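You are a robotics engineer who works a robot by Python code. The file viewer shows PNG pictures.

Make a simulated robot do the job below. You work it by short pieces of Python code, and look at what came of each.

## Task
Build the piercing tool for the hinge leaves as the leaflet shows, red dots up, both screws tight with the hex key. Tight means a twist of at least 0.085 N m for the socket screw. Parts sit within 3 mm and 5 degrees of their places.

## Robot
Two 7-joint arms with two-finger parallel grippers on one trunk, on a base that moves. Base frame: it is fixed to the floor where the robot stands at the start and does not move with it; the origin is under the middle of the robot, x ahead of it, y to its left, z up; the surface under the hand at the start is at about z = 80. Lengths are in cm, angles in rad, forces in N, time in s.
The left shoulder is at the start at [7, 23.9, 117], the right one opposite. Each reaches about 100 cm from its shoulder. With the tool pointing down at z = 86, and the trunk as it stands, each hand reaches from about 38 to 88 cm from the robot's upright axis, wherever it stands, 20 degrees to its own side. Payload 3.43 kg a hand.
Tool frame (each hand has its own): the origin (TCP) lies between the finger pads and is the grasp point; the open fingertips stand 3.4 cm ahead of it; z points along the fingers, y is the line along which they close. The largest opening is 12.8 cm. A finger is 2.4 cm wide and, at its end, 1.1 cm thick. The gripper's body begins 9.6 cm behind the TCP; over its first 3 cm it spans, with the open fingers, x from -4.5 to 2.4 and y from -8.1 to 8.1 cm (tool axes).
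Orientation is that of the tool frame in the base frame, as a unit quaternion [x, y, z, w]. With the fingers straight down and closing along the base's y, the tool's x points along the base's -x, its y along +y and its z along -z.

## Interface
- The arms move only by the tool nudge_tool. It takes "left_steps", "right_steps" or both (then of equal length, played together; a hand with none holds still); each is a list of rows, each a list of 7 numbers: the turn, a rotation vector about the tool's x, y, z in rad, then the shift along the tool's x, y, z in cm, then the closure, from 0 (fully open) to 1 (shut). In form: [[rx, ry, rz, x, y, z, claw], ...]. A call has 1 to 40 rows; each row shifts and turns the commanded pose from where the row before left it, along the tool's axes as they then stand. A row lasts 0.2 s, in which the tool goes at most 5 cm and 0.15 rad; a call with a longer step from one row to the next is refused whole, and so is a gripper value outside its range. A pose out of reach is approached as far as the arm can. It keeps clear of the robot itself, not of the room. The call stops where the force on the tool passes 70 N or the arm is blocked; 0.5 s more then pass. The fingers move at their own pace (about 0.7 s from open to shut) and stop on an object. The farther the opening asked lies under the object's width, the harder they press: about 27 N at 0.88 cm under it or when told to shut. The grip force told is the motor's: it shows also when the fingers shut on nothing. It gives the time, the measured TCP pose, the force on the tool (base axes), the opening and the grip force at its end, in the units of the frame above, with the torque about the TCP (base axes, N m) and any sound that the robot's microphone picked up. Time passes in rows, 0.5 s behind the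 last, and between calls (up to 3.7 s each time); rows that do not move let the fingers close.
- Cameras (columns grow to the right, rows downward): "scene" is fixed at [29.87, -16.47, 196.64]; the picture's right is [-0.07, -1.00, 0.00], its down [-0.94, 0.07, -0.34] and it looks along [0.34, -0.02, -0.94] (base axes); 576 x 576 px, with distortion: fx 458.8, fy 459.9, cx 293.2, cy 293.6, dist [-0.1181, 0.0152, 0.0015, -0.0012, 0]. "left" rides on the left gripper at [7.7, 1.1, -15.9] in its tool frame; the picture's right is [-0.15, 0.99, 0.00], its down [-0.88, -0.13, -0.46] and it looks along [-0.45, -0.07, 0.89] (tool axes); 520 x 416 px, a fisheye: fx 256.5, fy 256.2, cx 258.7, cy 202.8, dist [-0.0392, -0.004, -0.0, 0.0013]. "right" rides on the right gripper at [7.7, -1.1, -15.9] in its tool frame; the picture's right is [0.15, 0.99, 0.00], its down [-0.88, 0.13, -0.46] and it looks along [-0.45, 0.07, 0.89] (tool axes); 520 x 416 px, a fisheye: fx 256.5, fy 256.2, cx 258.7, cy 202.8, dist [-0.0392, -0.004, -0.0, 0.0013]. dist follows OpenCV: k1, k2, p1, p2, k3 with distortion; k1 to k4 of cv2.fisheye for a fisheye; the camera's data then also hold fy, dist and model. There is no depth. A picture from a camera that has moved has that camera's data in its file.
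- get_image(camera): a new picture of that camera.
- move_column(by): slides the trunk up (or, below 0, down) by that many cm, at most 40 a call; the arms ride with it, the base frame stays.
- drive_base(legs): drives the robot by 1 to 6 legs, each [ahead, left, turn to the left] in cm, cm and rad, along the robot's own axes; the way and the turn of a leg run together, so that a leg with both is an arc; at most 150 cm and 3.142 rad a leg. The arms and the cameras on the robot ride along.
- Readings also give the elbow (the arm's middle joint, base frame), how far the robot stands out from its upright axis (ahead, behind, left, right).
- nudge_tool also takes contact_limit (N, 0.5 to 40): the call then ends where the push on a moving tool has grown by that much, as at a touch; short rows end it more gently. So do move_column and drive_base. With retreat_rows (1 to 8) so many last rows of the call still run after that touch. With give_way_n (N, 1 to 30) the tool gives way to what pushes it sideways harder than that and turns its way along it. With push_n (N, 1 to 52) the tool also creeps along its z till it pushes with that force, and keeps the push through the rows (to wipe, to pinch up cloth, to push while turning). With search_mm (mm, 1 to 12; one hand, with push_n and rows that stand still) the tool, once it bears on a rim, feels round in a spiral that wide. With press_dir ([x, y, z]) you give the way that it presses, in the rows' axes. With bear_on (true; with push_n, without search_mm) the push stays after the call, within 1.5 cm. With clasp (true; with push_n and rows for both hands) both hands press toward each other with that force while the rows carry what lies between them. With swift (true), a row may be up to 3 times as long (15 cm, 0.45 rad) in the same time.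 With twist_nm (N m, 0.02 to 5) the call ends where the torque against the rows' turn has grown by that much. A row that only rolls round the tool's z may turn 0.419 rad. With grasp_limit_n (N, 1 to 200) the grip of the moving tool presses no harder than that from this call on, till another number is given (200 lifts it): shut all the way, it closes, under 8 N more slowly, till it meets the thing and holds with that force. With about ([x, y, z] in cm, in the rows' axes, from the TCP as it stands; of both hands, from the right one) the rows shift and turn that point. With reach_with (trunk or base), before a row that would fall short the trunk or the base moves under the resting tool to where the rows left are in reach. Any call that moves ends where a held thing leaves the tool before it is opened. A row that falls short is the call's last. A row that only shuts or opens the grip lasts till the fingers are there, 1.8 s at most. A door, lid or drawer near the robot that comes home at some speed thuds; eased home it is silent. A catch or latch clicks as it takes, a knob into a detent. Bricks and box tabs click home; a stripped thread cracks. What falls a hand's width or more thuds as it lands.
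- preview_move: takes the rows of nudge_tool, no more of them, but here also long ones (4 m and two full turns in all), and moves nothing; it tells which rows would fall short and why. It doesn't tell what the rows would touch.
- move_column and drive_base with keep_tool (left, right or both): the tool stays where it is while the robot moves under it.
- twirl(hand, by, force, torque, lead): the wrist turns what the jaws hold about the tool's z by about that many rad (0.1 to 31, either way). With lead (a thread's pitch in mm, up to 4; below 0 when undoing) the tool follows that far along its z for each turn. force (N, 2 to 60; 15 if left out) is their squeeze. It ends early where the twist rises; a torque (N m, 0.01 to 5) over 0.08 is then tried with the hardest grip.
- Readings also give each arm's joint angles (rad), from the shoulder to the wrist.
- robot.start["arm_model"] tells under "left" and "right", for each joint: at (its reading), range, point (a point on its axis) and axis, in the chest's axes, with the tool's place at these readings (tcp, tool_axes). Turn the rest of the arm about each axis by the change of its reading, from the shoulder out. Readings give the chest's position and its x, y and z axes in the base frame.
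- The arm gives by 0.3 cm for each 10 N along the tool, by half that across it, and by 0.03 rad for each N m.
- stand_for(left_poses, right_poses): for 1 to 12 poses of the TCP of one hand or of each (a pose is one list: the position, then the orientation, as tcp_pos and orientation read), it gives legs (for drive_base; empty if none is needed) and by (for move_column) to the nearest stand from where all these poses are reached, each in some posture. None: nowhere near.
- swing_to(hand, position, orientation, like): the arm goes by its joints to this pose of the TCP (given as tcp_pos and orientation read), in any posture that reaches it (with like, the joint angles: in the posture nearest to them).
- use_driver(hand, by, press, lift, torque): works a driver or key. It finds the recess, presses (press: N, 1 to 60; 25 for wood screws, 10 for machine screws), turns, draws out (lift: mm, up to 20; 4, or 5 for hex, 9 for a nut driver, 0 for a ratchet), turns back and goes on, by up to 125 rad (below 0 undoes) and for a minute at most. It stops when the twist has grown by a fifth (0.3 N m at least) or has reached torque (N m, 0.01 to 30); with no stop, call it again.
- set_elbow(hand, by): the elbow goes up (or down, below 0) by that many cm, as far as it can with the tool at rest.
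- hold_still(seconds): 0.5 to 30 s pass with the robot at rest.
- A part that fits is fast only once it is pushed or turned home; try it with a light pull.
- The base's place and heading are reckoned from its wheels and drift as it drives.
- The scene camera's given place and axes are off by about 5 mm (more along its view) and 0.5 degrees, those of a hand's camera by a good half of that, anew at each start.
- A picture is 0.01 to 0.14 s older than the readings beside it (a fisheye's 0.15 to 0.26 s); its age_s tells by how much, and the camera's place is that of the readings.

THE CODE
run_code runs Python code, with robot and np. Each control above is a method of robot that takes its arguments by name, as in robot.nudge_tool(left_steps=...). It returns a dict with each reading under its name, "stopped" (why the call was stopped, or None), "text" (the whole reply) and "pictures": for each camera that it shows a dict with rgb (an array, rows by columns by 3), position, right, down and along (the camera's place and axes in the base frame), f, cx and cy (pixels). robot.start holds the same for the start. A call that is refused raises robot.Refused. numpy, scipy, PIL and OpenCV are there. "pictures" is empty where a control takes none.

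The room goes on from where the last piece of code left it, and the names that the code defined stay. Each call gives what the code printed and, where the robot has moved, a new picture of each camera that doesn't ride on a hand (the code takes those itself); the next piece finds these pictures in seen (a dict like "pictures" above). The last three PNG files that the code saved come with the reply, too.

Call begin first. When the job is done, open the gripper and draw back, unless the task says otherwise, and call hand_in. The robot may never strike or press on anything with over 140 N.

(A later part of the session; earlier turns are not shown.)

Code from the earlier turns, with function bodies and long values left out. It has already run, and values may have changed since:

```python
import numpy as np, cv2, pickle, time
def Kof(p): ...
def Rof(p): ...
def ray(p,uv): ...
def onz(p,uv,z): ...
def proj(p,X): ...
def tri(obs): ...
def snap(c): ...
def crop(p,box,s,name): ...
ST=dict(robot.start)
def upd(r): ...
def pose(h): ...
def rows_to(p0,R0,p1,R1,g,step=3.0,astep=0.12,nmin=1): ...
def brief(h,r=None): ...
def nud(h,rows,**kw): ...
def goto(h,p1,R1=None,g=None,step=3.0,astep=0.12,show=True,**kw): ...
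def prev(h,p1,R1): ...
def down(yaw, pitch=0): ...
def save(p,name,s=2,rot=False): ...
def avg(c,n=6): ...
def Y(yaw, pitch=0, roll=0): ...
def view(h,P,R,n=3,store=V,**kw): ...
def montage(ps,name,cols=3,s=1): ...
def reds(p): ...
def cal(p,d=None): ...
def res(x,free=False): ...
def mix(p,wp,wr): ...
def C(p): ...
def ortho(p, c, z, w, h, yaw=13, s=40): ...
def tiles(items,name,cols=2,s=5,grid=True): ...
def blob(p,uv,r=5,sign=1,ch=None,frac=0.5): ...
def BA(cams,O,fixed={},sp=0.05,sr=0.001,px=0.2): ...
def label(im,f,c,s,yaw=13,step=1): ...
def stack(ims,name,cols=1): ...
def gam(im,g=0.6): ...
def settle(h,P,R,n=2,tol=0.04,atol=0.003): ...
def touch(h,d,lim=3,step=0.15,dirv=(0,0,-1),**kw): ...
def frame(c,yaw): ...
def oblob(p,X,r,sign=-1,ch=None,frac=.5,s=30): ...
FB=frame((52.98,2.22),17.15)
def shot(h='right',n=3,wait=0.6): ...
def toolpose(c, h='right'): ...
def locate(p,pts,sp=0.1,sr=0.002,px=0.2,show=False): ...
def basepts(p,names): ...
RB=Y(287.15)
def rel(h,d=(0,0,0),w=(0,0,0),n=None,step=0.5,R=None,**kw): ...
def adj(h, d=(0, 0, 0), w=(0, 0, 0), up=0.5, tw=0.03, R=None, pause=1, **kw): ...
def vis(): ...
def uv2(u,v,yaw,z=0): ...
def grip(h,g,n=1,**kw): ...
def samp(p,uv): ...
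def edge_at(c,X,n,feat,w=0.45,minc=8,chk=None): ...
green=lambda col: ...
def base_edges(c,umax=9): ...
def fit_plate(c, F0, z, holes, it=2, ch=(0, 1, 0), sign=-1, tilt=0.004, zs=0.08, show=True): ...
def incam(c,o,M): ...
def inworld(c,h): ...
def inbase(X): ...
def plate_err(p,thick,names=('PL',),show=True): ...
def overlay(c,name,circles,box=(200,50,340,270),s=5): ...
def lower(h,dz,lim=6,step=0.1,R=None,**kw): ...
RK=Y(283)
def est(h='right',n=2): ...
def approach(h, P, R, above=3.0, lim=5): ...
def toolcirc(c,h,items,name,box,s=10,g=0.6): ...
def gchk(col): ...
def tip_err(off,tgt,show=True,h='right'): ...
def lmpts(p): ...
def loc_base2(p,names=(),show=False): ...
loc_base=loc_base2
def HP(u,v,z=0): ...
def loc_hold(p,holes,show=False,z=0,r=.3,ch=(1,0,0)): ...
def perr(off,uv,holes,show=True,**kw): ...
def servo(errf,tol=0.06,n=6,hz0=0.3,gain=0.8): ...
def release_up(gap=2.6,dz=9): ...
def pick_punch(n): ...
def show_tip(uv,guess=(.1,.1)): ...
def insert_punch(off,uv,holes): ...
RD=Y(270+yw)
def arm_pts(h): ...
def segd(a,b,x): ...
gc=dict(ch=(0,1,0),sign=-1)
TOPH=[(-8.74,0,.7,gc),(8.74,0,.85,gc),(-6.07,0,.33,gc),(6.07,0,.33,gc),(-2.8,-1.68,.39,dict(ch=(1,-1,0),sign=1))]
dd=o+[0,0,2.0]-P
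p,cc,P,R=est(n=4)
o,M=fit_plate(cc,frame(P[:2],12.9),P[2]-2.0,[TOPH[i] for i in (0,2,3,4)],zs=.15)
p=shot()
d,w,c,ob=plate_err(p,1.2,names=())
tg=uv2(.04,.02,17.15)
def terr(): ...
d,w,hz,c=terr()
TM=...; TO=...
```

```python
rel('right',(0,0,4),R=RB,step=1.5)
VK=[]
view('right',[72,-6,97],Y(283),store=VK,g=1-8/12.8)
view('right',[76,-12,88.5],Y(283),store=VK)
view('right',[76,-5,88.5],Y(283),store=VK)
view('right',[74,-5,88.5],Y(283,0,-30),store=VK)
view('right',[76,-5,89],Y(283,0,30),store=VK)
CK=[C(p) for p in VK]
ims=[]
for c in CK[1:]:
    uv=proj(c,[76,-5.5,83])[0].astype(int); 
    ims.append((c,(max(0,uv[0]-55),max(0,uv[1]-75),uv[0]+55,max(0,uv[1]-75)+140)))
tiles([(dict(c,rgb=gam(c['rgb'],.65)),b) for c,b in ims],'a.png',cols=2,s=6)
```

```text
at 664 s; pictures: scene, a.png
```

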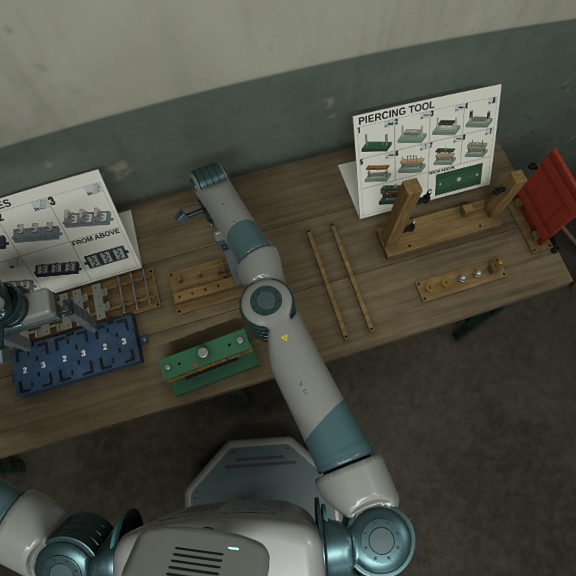

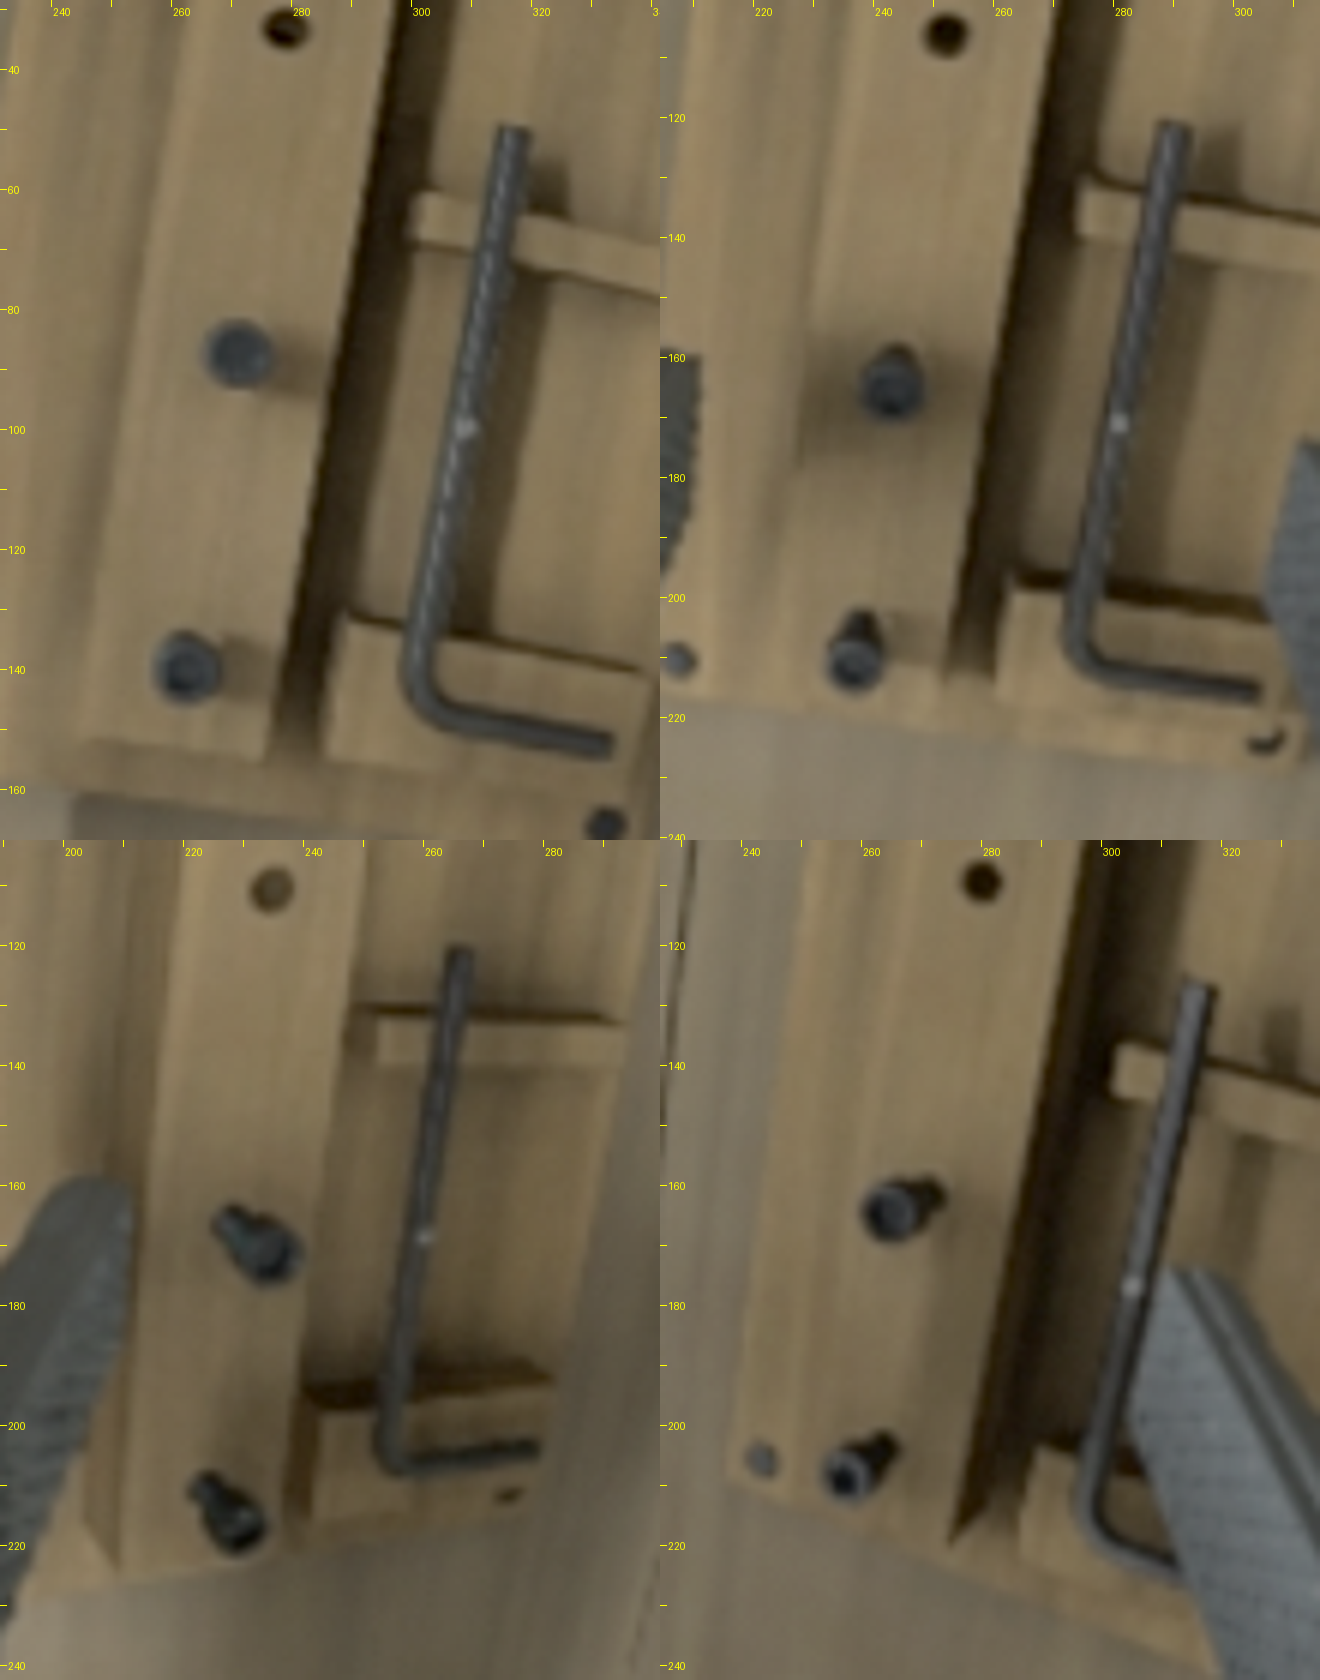

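```python
O={'sa':[(1,(271.2,87.4,11.4)),(2,(243,165.1,10.7)),(3,(234.8,171.5,10.3)),(4,(264.6,164.6,10.2))],
   'sb':[(1,(262.3,140.1,11.4)),(2,(236.8,211.2,9.6)),(3,(229.2,217.2,9.6)),(4,(257.3,208.6,8.6))],
   'sa0':[(3,(227.8,166)),(4,(271,161.5)),(2,(244,160.6))],
   'ktip':[(1,(317.2,49.5)),(2,(290.4,120.6)),(3,(266.3,120.3)),(4,(316.4,126.5))],
   'kdot':[(1,(309,99.6)),(2,(281,171)),(3,(260.2,168.6)),(4,(305,176.7))],
   'kend':[(1,(333.8,152.9)),(2,(304.5,215.8)),(3,(279.3,204))],
   'ph':[(1,(279.2,33.2)),(2,(252.2,106.3)),(3,(234.6,110.7)),(4,(280,109.5))]}
O={k:[(i-1,np.array(u)) for i,u in v] for k,v in O.items()}
XK,CK2=BA(CK[1:],O,px=.3)
d=XK['kdot']-XK['ktip']; print(np.degrees(np.arctan2(d[0],-d[1])))
ims=[]
for c in CK2[:2]:
    im,f=ortho(c,(77.5,-5),XK['ktip'][2],14,11,s=55); ims.append(label(gam(im,.7),f,None,55))
stack(ims,'a.png',2)
```

```text
sa [74.167 -4.726 83.919] err [0.2 0.3 0.1 0. ] dia 0.91
sb [75.139 -9.111 83.903] err [0.2 0.2 0.2 0.2] dia 0.88
sa0 [74.157 -4.749 82.535] err [0.1 0.1 0.1] dia 
ktip [76.605  0.133 82.23 ] err [0.2 0.1 0.  0.2] dia 
kdot [77.651 -4.441 82.463] err [0.1 0.2 0.1 0.3] dia 
kend [81.856 -7.99  82.321] err [0.1 0.2 0.1] dia 
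ph [73.068  0.103 82.537] err [0.2 0.2 0.1 0.1] dia 
12.885031356956064
at 664 s; pictures: a.png
```

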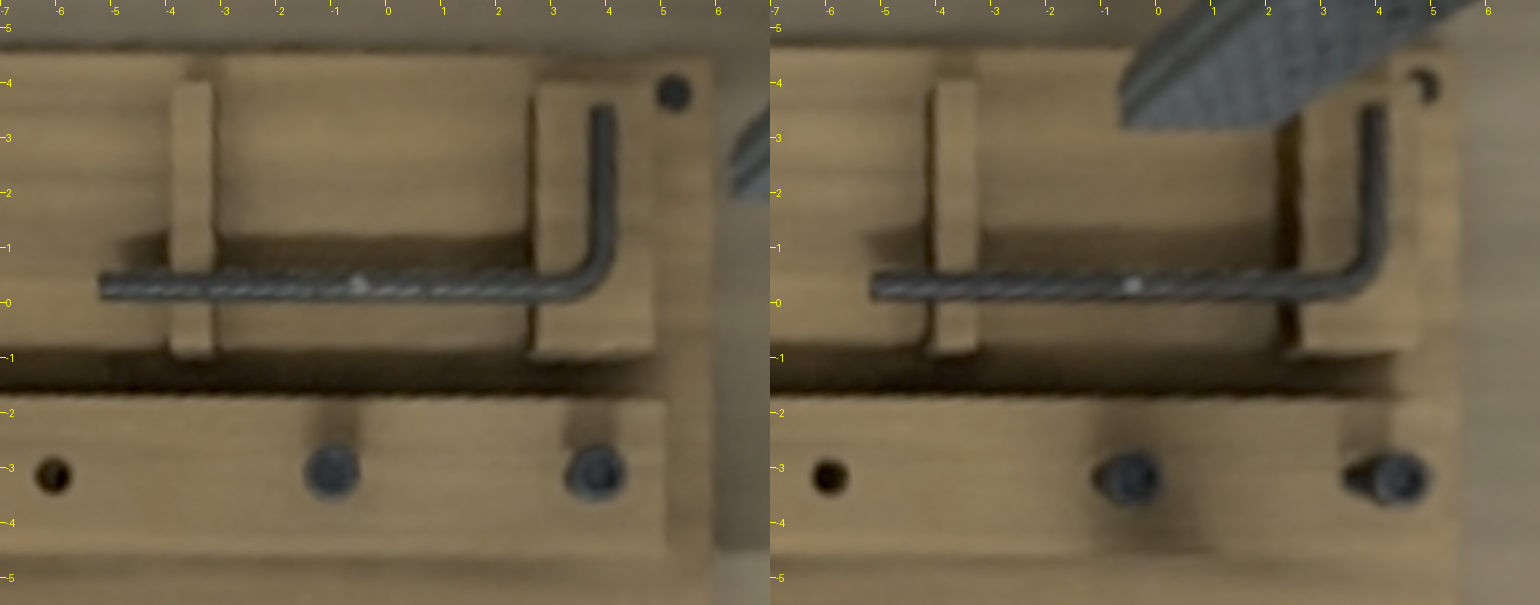

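```python
def TP(u,v,z=0): return TO+TM@[u,v,z]
def pick_screw(n):
    X=XK[n].copy()
    goto('right',[X[0],X[1],94],RK,g=1-2.6/12.8,step=2,show=False)
    p,c,P,R=approach('right',[X[0]-.04,X[1]-.03,86.72],RK,above=2.2,lim=4)
    grip('right',1.0,2)
    r=rel('right',(0,0,2.6),R=RK,step=.2,contact_limit=6); brief('right')
    goto('right',[X[0]-2,X[1]-.5,103],RK,step=2,show=False)
def show_screw(u,guess=(.1,.06)):
    goto('right',TP(u,1.0,11.5),RB,step=2,show=False)
    goto('right',TP(u,1.0,8),RB,step=1.5,show=False)
    p,c,P,R=est(n=6)
    im=toolcirc(c,'right',[((*guess,2.8),.5,'red'),((*guess,6.2),.28,'yellow')],'a.png',(240,145,285,195),s=18,g=.7)
    save(c,'b.png'); return c
pick_screw('sa'); c=show_screw(6.07)
```

```text
approach err [-0.014  0.001 -0.053] [-0.002  0.003 -0.003] None [-0.1, -0.2, 0.2]
right t 672.0 p [74.24 -4.74 86.71] z [-0.003 -0.    -1.   ] yawx -77.18 F [0.2, -0.5, 0.0] M [-0.01, -0.04, -0.03] gap 0.85 gf 27.4 stop None
right t 675.0 p [74.28 -4.45 89.15] z [-0.003 -0.    -1.   ] yawx -77.18 F [0.5, -0.1, -0.1] M [-0.03, 0.0, 0.0] gap 0.85 gf 27.1 stop None
at 681 s; pictures: scene, a.png, b.png
```

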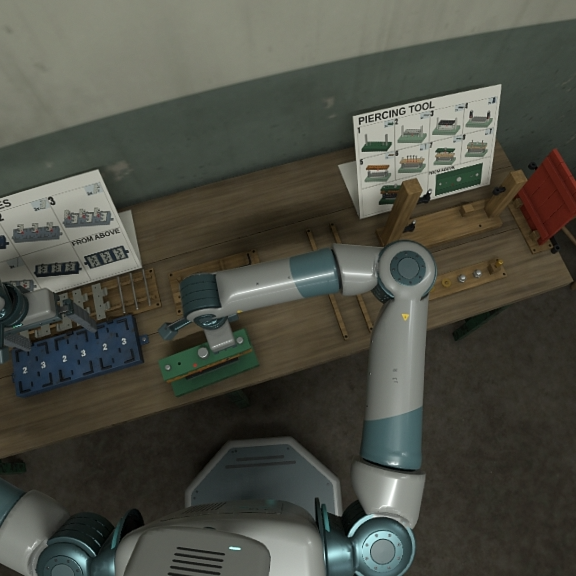

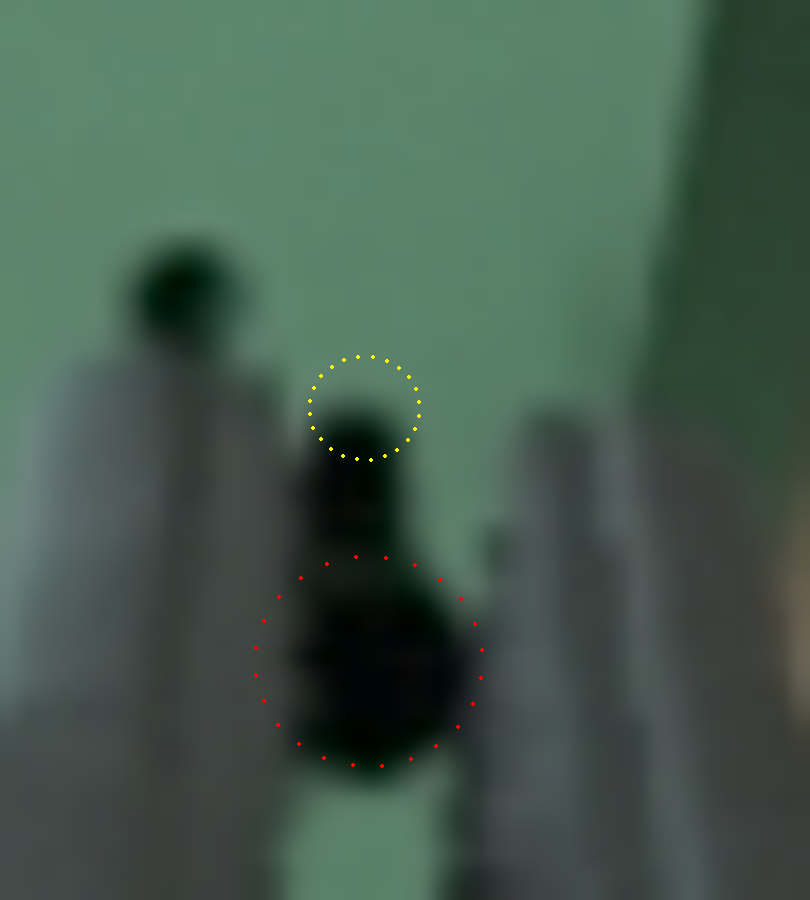

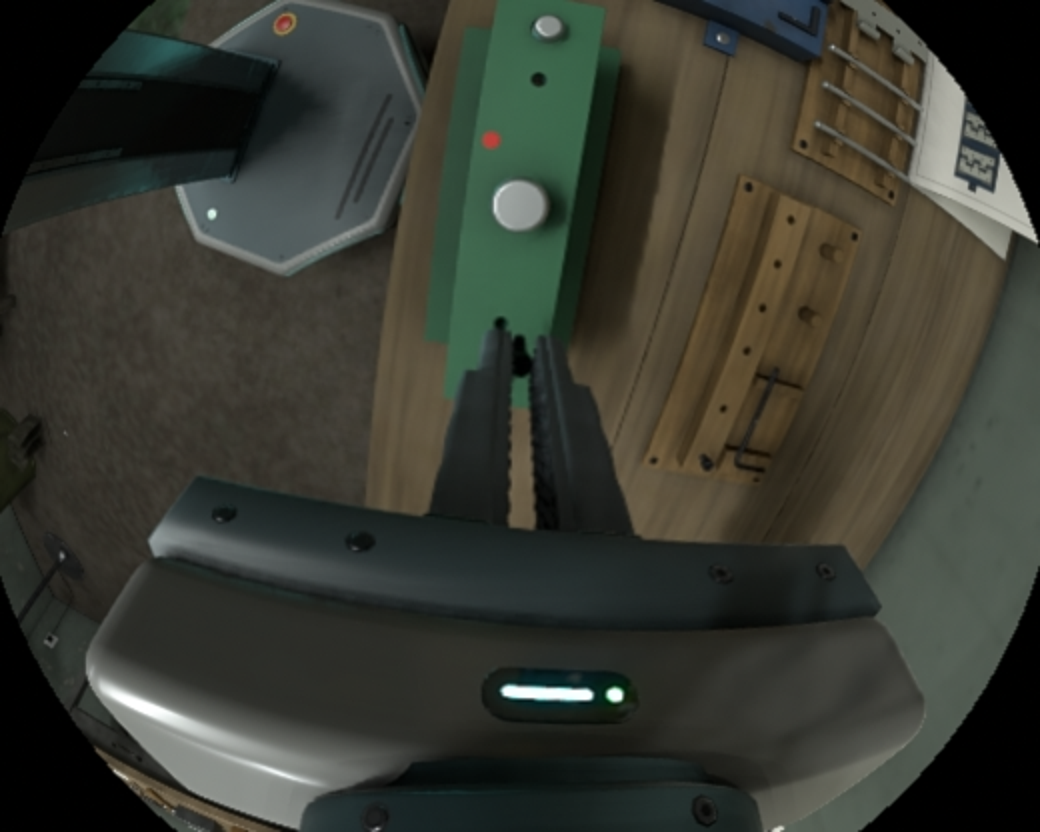

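```python
def loc_top(p,show=False,feats=None):
    c=loc_base(p,()); pts=[]
    for u,v,r,kw in feats or [TOPH[2],TOPH[4]]:
        X=TP(u,v); uv=proj(c,X)[0]
        if uv[1]<8 or uv[1]>165: continue
        b=oblob(c,X,r,**kw)
        if b is not None and np.linalg.norm(b[0]-X)<.25 and abs(b[1]-2*r)<.15: pts.append((X,b[0]-X))
    dv=np.mean([q[1] for q in pts],0) if pts else np.zeros(3)
    if show: print('feats',len(pts),np.round([TM.T@q[1] for q in pts],3).tolist())
    c=dict(c); c['position']=c['position']-dv
    return c
def serr(off,uv,show=False,feats=None):
    p=shot(); c=loc_top(p,show,feats); P,R=toolpose(c); X=P+R.apply(off); e=TM.T@(X-TP(*uv))
    w=np.cross(R.apply([0,0,1]),[0,0,-1.])
    print('tip - hole',e,'tilt',w,'F',ST['right_wrist_force'],'M',ST['right_moment'])
    return -TM@(e*[1,1,0]),w,e[2],c
goto('right',TP(6.07,0,10),RB,step=1.5,show=False)
p=shot(); loc_top(p,True,[TOPH[2],TOPH[4],TOPH[3]])
off=np.array([-.04,.04,5.85])
d,w,hz,c=serr(off,(6.07,0),True)
rel('right',d+[0,0,1.2-hz],w*.5,R=RB,step=.5)
d,w,hz,c=servo(lambda: serr(off,(6.07,0)),tol=.05,hz0=.6)
im=toolcirc(c,'right',[((*off[:2],2.8),.43,'red'),(off,.26,'yellow')],'a.png',(240,145,285,195),s=18,g=.7)
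```

```text
feats 3 [[-0.001, 0.023, 0.0], [0.02, 0.028, 0.0], [0.024, 0.016, 0.0]]
feats 2 [[0.001, 0.006, 0.0], [0.025, 0.011, 0.0]]
tip - hole [-0.014  0.134  4.241] tilt [ 0.    -0.007  0.   ] F [-0.3, -1.0, 0.0] M [-0.02, 0.0, 0.0]
tip - hole [ 0.009 -0.153  1.229] tilt [0.001 0.001 0.   ] F [-0.2, 0.6, -0.6] M [-0.02, 0.0, 0.02]
tip - hole [ 0.045 -0.04   0.714] tilt [0.002 0.001 0.   ] F [-0.1, -0.3, 0.1] M [0.01, 0.03, 0.0]
tip - hole [ 0.045 -0.039  0.845] tilt [ 0.001 -0.     0.   ] F [0.1, 0.5, 0.2] M [0.01, 0.01, 0.01]
tip - hole [-0.078 -0.007  0.592] tilt [ 0.001 -0.     0.   ] F [0.6, 0.3, -0.7] M [0.01, 0.04, -0.04]
tip - hole [-0.084  0.001  0.672] tilt [0.001 0.001 0.   ] F [-0.8, -0.1, -0.6] M [-0.02, -0.03, 0.03]
tip - hole [0.135 0.037 0.821] tilt [0.002 0.001 0.   ] F [-0.6, 0.0, -0.9] M [-0.03, 0.01, 0.01]
tip - hole [0.055 0.049 0.516] tilt [0.001 0.001 0.   ] F [0.4, 0.3, 0.1] M [0.0, -0.01, -0.02]
at 693 s; pictures: scene, a.png
```

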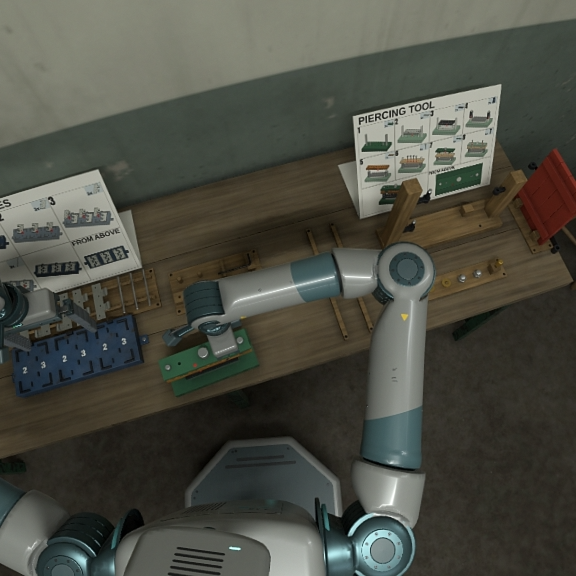

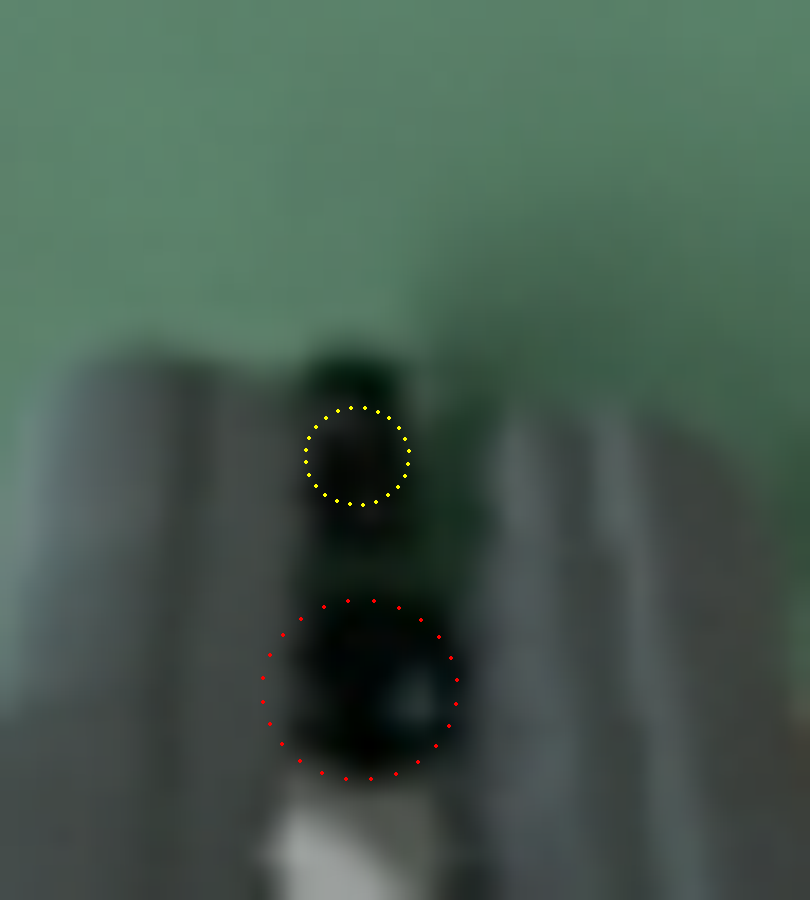

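```python
r=rel('right',d*.7+[0,0,-hz-.8],R=RB,step=.07,contact_limit=2.5); brief('right')
d,w,hz,c=serr(off,(6.07,0))
if not r['stopped']:
    r=rel('right',d*.6+[0,0,-2.9-hz],R=RB,step=.07,contact_limit=3.5); brief('right')
    d,w,hz,c=serr(off,(6.07,0))
save(c,'a.png')
```

```text
right t 697.0 p [54.81 -3.46 96.58] z [ 0.  0. -1.] yawx -72.59 F [0.2, 0.8, -1.4] M [-0.02, -0.02, 0.01] gap 0.85 gf 27.1 stop None
tip - hole [ 0.032  0.057 -0.751] tilt [ 0.002 -0.     0.   ] F [-1.1, 0.3, -0.1] M [0.01, 0.0, 0.0]
right t 702.2 p [54.81 -3.54 95.27] z [ 0.002 -0.001 -1.   ] yawx -72.59 F [0.1, -1.0, -0.2] M [0.02, 0.02, -0.05] gap 0.84 gf 26.9 stop stopped in row 21 (right hand): the force on the tool changed by as much as was asked; the commanded pose now lies on the row's line, as far along as the tool got
tip - hole [ 0.017  0.004 -2.187] tilt [0.002 0.002 0.   ] F [0.4, 0.0, 0.5] M [-0.02, -0.02, 0.03]
at 703 s; pictures: scene, a.png
```

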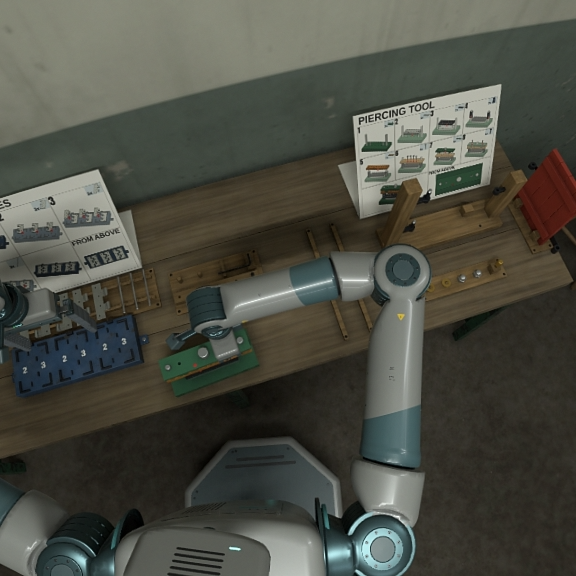

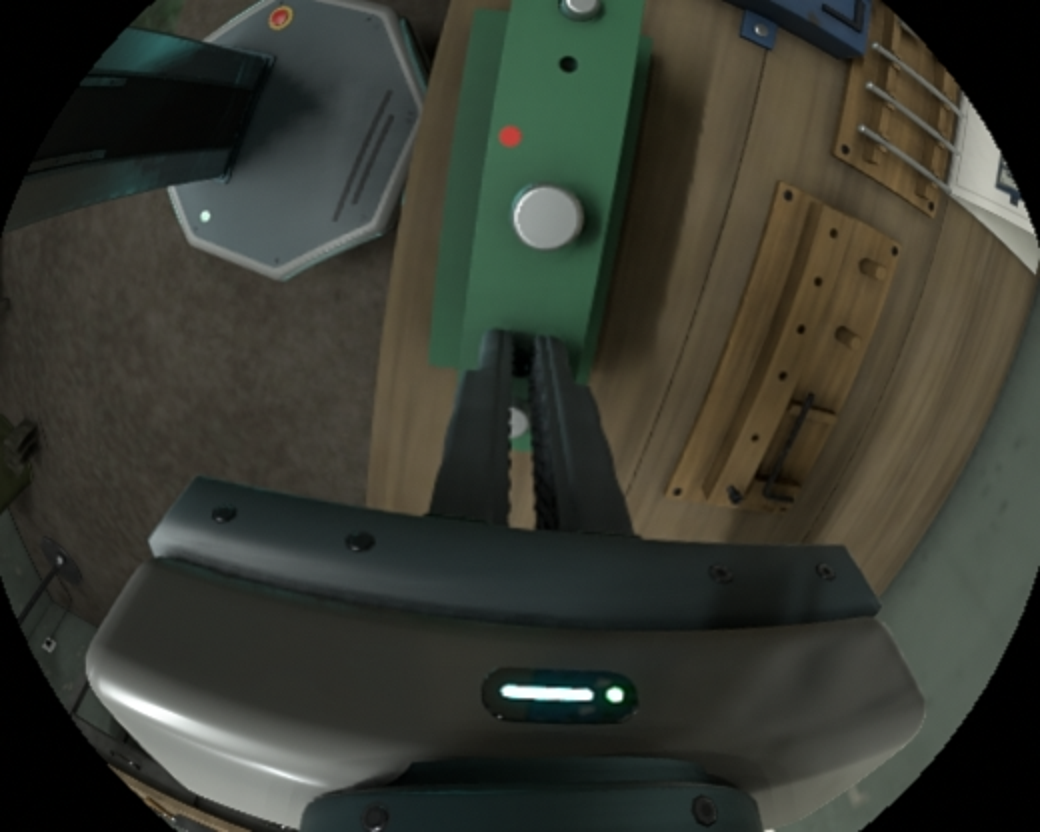

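```python
def start_turn():
    r=nud('right',[[0,0,-.1,0,0,0,1]]*5,contact_limit=6); brief('right')
    r=nud('right',[[0,0,0,0,0,0,1]]*3+[[0,0,.1,0,0,0,1]]*10,push_n=4); brief('right'); print(r['text'].split('\n')[-1])
start_turn()
r=rel('right',(0,0,.3),step=.05,contact_limit=3); brief('right')
upd(robot.hold_still(seconds=.8)); brief('right')
```

```text
right t 704.4 p [54.83 -3.53 95.28] z [-0.004 -0.    -1.   ] yawx -44.05 F [-2.5, 0.6, -0.9] M [-0.02, 0.09, -0.05] gap 0.86 gf 27.0 stop None
right t 707.5 p [54.78 -3.45 95.21] z [-0.005 -0.004 -1.   ] yawx -100.87 F [-1.4, -0.8, 5.3] M [0.0, 0.01, 0.0] gap 0.86 gf 26.9 stop None
chest axes: [[1.0, 0.0012, -0.0034], [-0.0012, 1.0, -0.0013], [0.0034, 0.0013, 1.0]]
right t 709.3 p [54.78 -3.45 95.21] z [-0.006 -0.002 -1.   ] yawx -101.12 F [-1.0, 1.2, -0.8] M [0.0, -0.03, 0.01] gap 0.86 gf 27.3 stop stopped in row 6 (right hand): the force on the tool changed by as much as was asked; the commanded pose now lies on the row's line, as far along as the tool got
right t 710.1 p [54.81 -3.45 95.21] z [-0.007 -0.004 -1.   ] yawx -101.12 F [-2.6, 1.0, -0.2] M [0.02, 0.07, 0.01] gap 0.86 gf 26.4 stop None
at 710 s; pictures: scene
```

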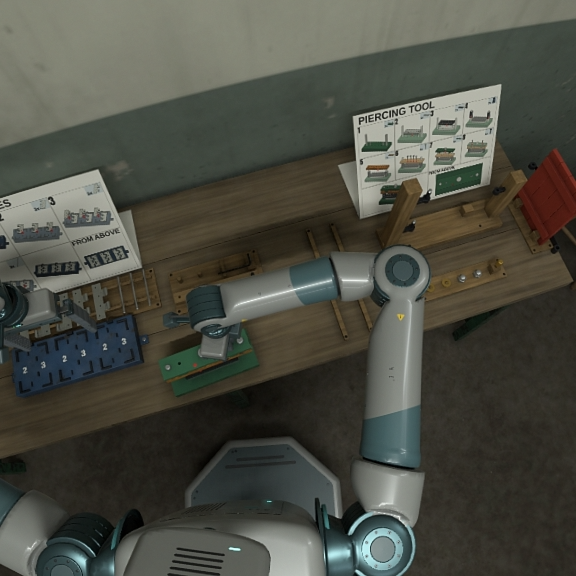

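```python
grip('right',1-1.7/12.8,2); rel('right',(0,0,4),step=.6)
goto('right',TP(6.07,0,11),RB,step=2,show=False)
p=shot(); save(p,'c.png')
pick_screw('sb'); c=show_screw(-6.07,guess=(-.04,.04))
im=toolcirc(c,'right',[((*off[:2],2.8),.43,'red'),(off,.26,'yellow')],'a.png',(240,145,285,195),s=18,g=.7)
```

```text
right t 710.9 p [54.78 -3.45 95.23] z [ 0.001 -0.004 -1.   ] yawx -101.61 F [0.2, 0.3, -0.1] M [-0.03, 0.05, 0.0] gap 1.67 gf 0.2 stop None
approach err [-0.039 -0.027  0.195] [ 0.003 -0.003 -0.005] None [0.2, -0.2, -0.3]
right t 723.4 p [75.11 -9.23 86.97] z [ 0.  0. -1.] yawx -77.34 F [0.7, 0.2, 0.5] M [-0.02, -0.02, -0.01] gap 0.87 gf 26.9 stop None
right t 726.5 p [75.01 -9.17 89.34] z [ 0.003  0.    -1.   ] yawx -77.34 F [0.0, 0.7, 0.0] M [0.0, -0.02, -0.01] gap 0.87 gf 26.5 stop None
at 733 s; pictures: scene, c.png, b.png, a.png
```

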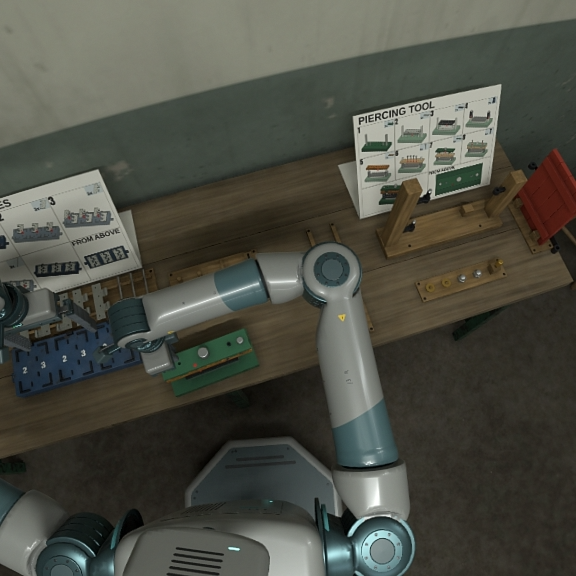

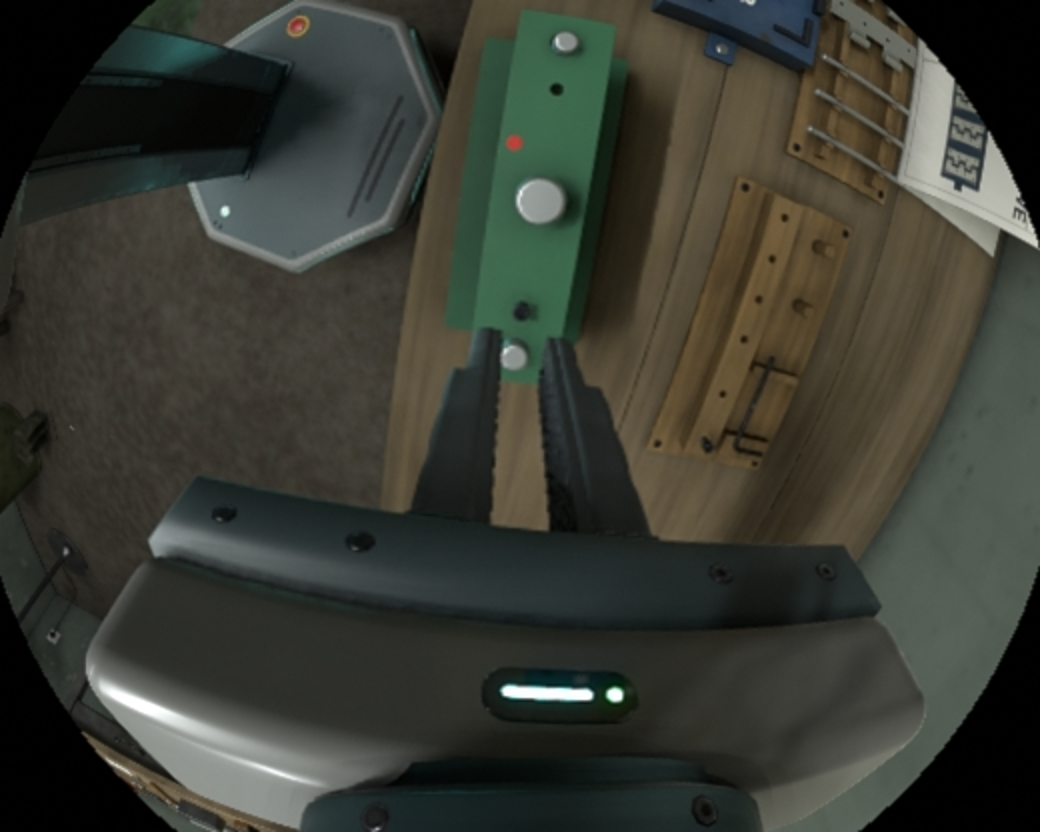

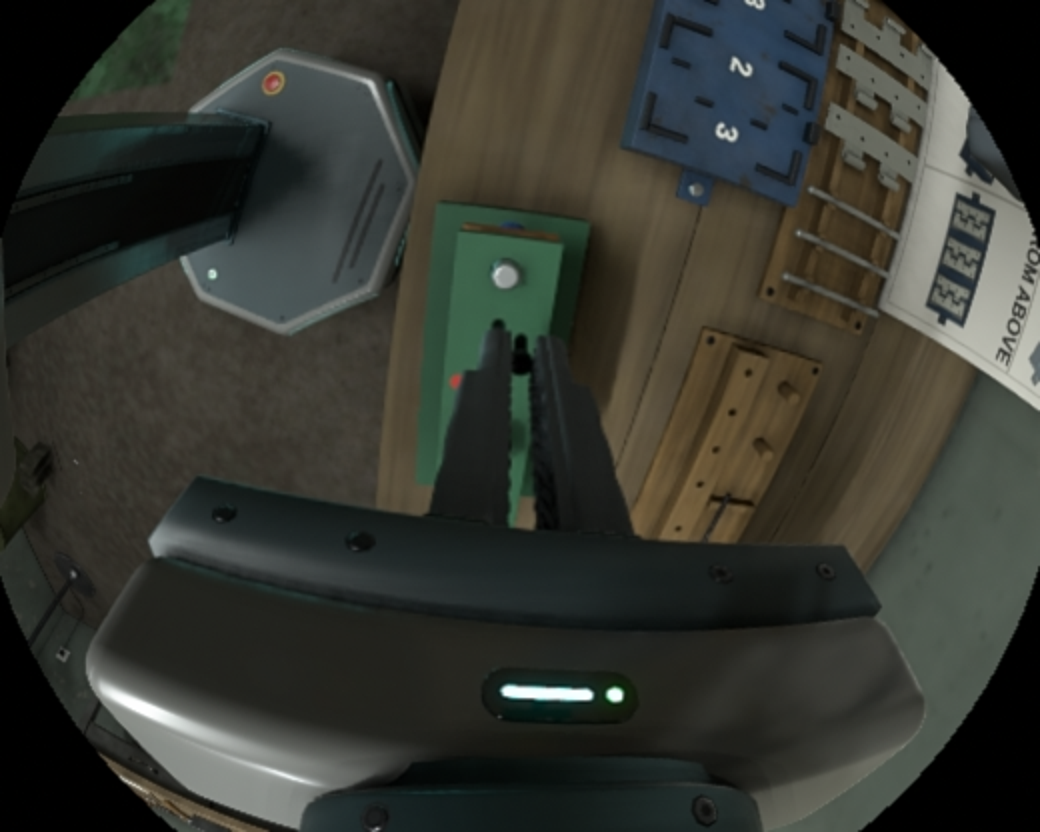

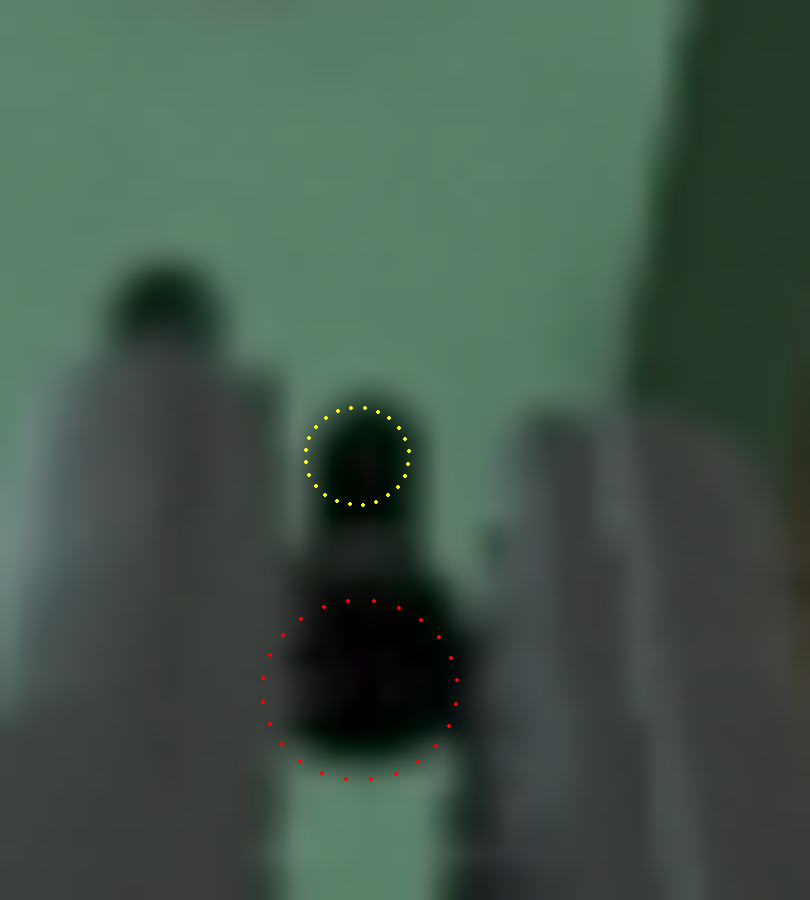

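```python
off=np.array([-.04,.10,6.1])
goto('right',TP(-6.07,0,10.5),RB,step=1.5,show=False)
p=shot(); c=loc_base(p,(),True); b=oblob(c,TP(-6.07,0),.33,**gc); e0=TM.T@(b[0]-TP(-6.07,0)); print(e0,b[1])
uvL=(-6.07+e0[0],e0[1])
d,w,hz,c=serr(off,uvL,feats=[TOPH[4]])
rel('right',d+[0,0,1.2-hz],w*.5,R=RB,step=.5)
d,w,hz,c=servo(lambda: serr(off,uvL,feats=[TOPH[4]]),tol=.06,hz0=.5)
im=toolcirc(c,'right',[((*off[:2],3.05),.43,'red'),(off,.26,'yellow')],'a.png',(240,145,285,195),s=18,g=.7)
if np.linalg.norm(d)<.09:
    r=rel('right',d*.7+[0,0,-hz-.8],R=RB,step=.07,contact_limit=2.5); brief('right')
    d,w,hz,c=serr(off,uvL,feats=[TOPH[4]])
    if not r['stopped']:
        r=rel('right',d*.6+[0,0,-2.9-hz],R=RB,step=.07,contact_limit=3.5); brief('right')
        d,w,hz,c=serr(off,uvL,feats=[TOPH[4]])
save(c,'b.png')
```

```text
edges {'L': 23, 'R': 1, 'F': 39, 'B': 21} sd 0.031 pts [ 0.2 -0.2  0.1 -0.1  0.2 -0.2  0.1  0.4] e [-0.038  0.151  0.016  0.     0.002  0.001]
[ 0.052 -0.004  0.   ] 0.6643716646889172
tip - hole [ 0.152 -0.006  4.527] tilt [0.002 0.002 0.   ] F [0.5, 1.3, 0.1] M [-0.04, -0.01, 0.01]
tip - hole [-0.021  0.08   1.204] tilt [0.003 0.001 0.   ] F [0.6, -0.3, 0.3] M [-0.04, -0.01, 0.02]
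tip - hole [0.003 0.001 0.549] tilt [ 0.004 -0.     0.   ] F [0.1, 0.8, 0.2] M [-0.02, 0.0, 0.03]
right t 743.6 p [51.11  8.19 96.84] z [ 0.    -0.003 -1.   ] yawx -72.59 F [0.2, -0.3, -0.4] M [0.02, -0.01, -0.01] gap 0.87 gf 27.4 stop None
tip - hole [-0.003  0.059 -0.853] tilt [0.002 0.001 0.   ] F [-0.5, 0.2, 0.4] M [0.02, 0.0, 0.0]
right t 748.9 p [51.13  8.02 95.31] z [-0.007 -0.002 -1.   ] yawx -72.59 F [1.4, -0.1, -0.1] M [0.0, 0.02, -0.01] gap 0.86 gf 27.0 stop stopped in row 21 (right hand): the force on the tool changed by as much as was asked; the commanded pose now lies on the row's line, as far along as the tool got
tip - hole [ 0.017  0.052 -2.293] tilt [ 0.004 -0.004  0.   ] F [3.5, 0.0, -0.3] M [-0.01, -0.02, 0.02]
at 749 s; pictures: scene, a.png, b.png
```

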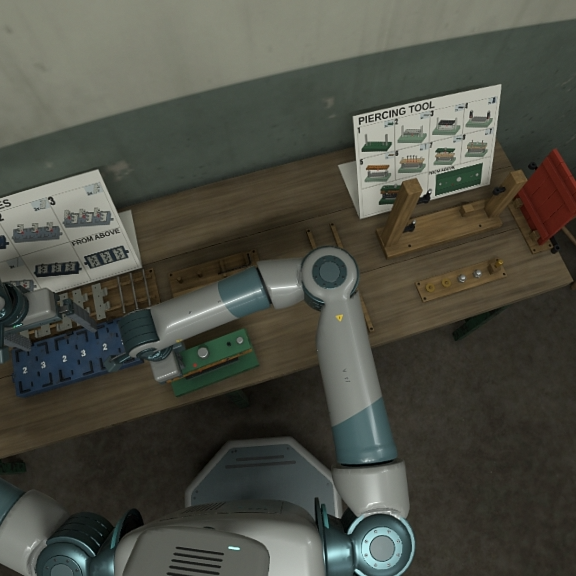

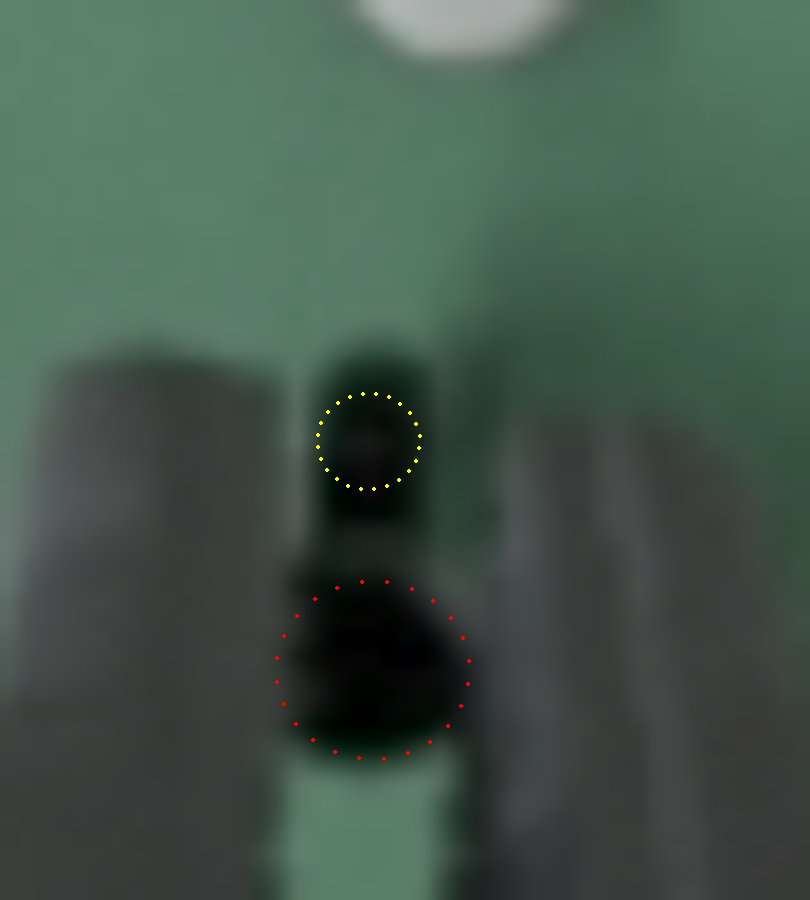

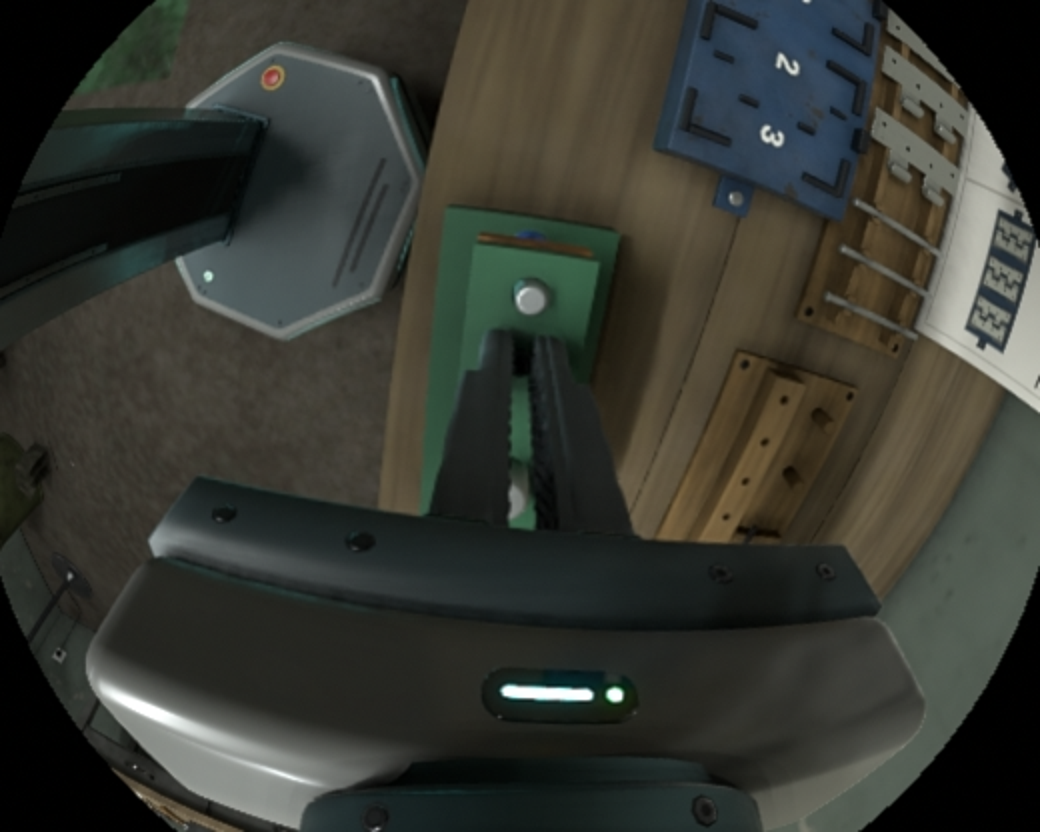

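```python
start_turn()
grip('right',1-1.7/12.8,2); rel('right',(0,0,4),step=.6)
goto('right',TP(0,0,9),RB,g=1-5/12.8,step=2,show=False)
PS0=shot(); save(PS0,'a.png')
goto('right',[58,-32,108],Y(283))
print(ST['left_joint angles'])
for yw in (103,283,13):
    print(yw,prev('left',[74,2,100],Y(yw)))
```

```text
right t 751.0 p [51.12  8.22 95.34] z [-0.001 -0.008 -1.   ] yawx -44.05 F [0.4, 0.5, -2.6] M [0.02, 0.03, -0.06] gap 0.87 gf 26.8 stop None
right t 754.1 p [51.14  8.21 95.46] z [-0.001 -0.006 -1.   ] yawx -101.28 F [2.7, -1.7, 5.9] M [-0.03, -0.06, 0.01] gap 0.86 gf 27.0 stop None
chest axes: [[1.0, 0.0011, -0.0038], [-0.0011, 1.0, -0.0018], [0.0038, 0.0018, 1.0]]
right t 755.0 p [51.14  8.23 95.47] z [-0.002 -0.007 -1.   ] yawx -101.2 F [0.1, -0.7, -0.5] M [0.0, -0.01, -0.02] gap 1.66 gf 0.0 stop None
right t 761.9 p [ 58.26 -32.35 107.79] z [-0.004  0.001 -1.   ] yawx -76.77 F [0.2, 0.3, 0.4] M [0.0, -0.02, -0.02] gap 4.94 gf 0.1 stop None
[1.899, 1.075, -1.412, 2.098, -1.197, 1.868, -1.829]
103 every row is in reach
283 left hand would fall short: row 9, 10, 11 (row 9: joint 7 at its end (1 is at the shoulder); short by 0.4 cm and 0.017 rad; another posture of the arm reaches the last pose; with reach_with the robot looks for a place from which the rows are in reach)
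13 every row is in reach
at 762 s; pictures: scene, a.png
```

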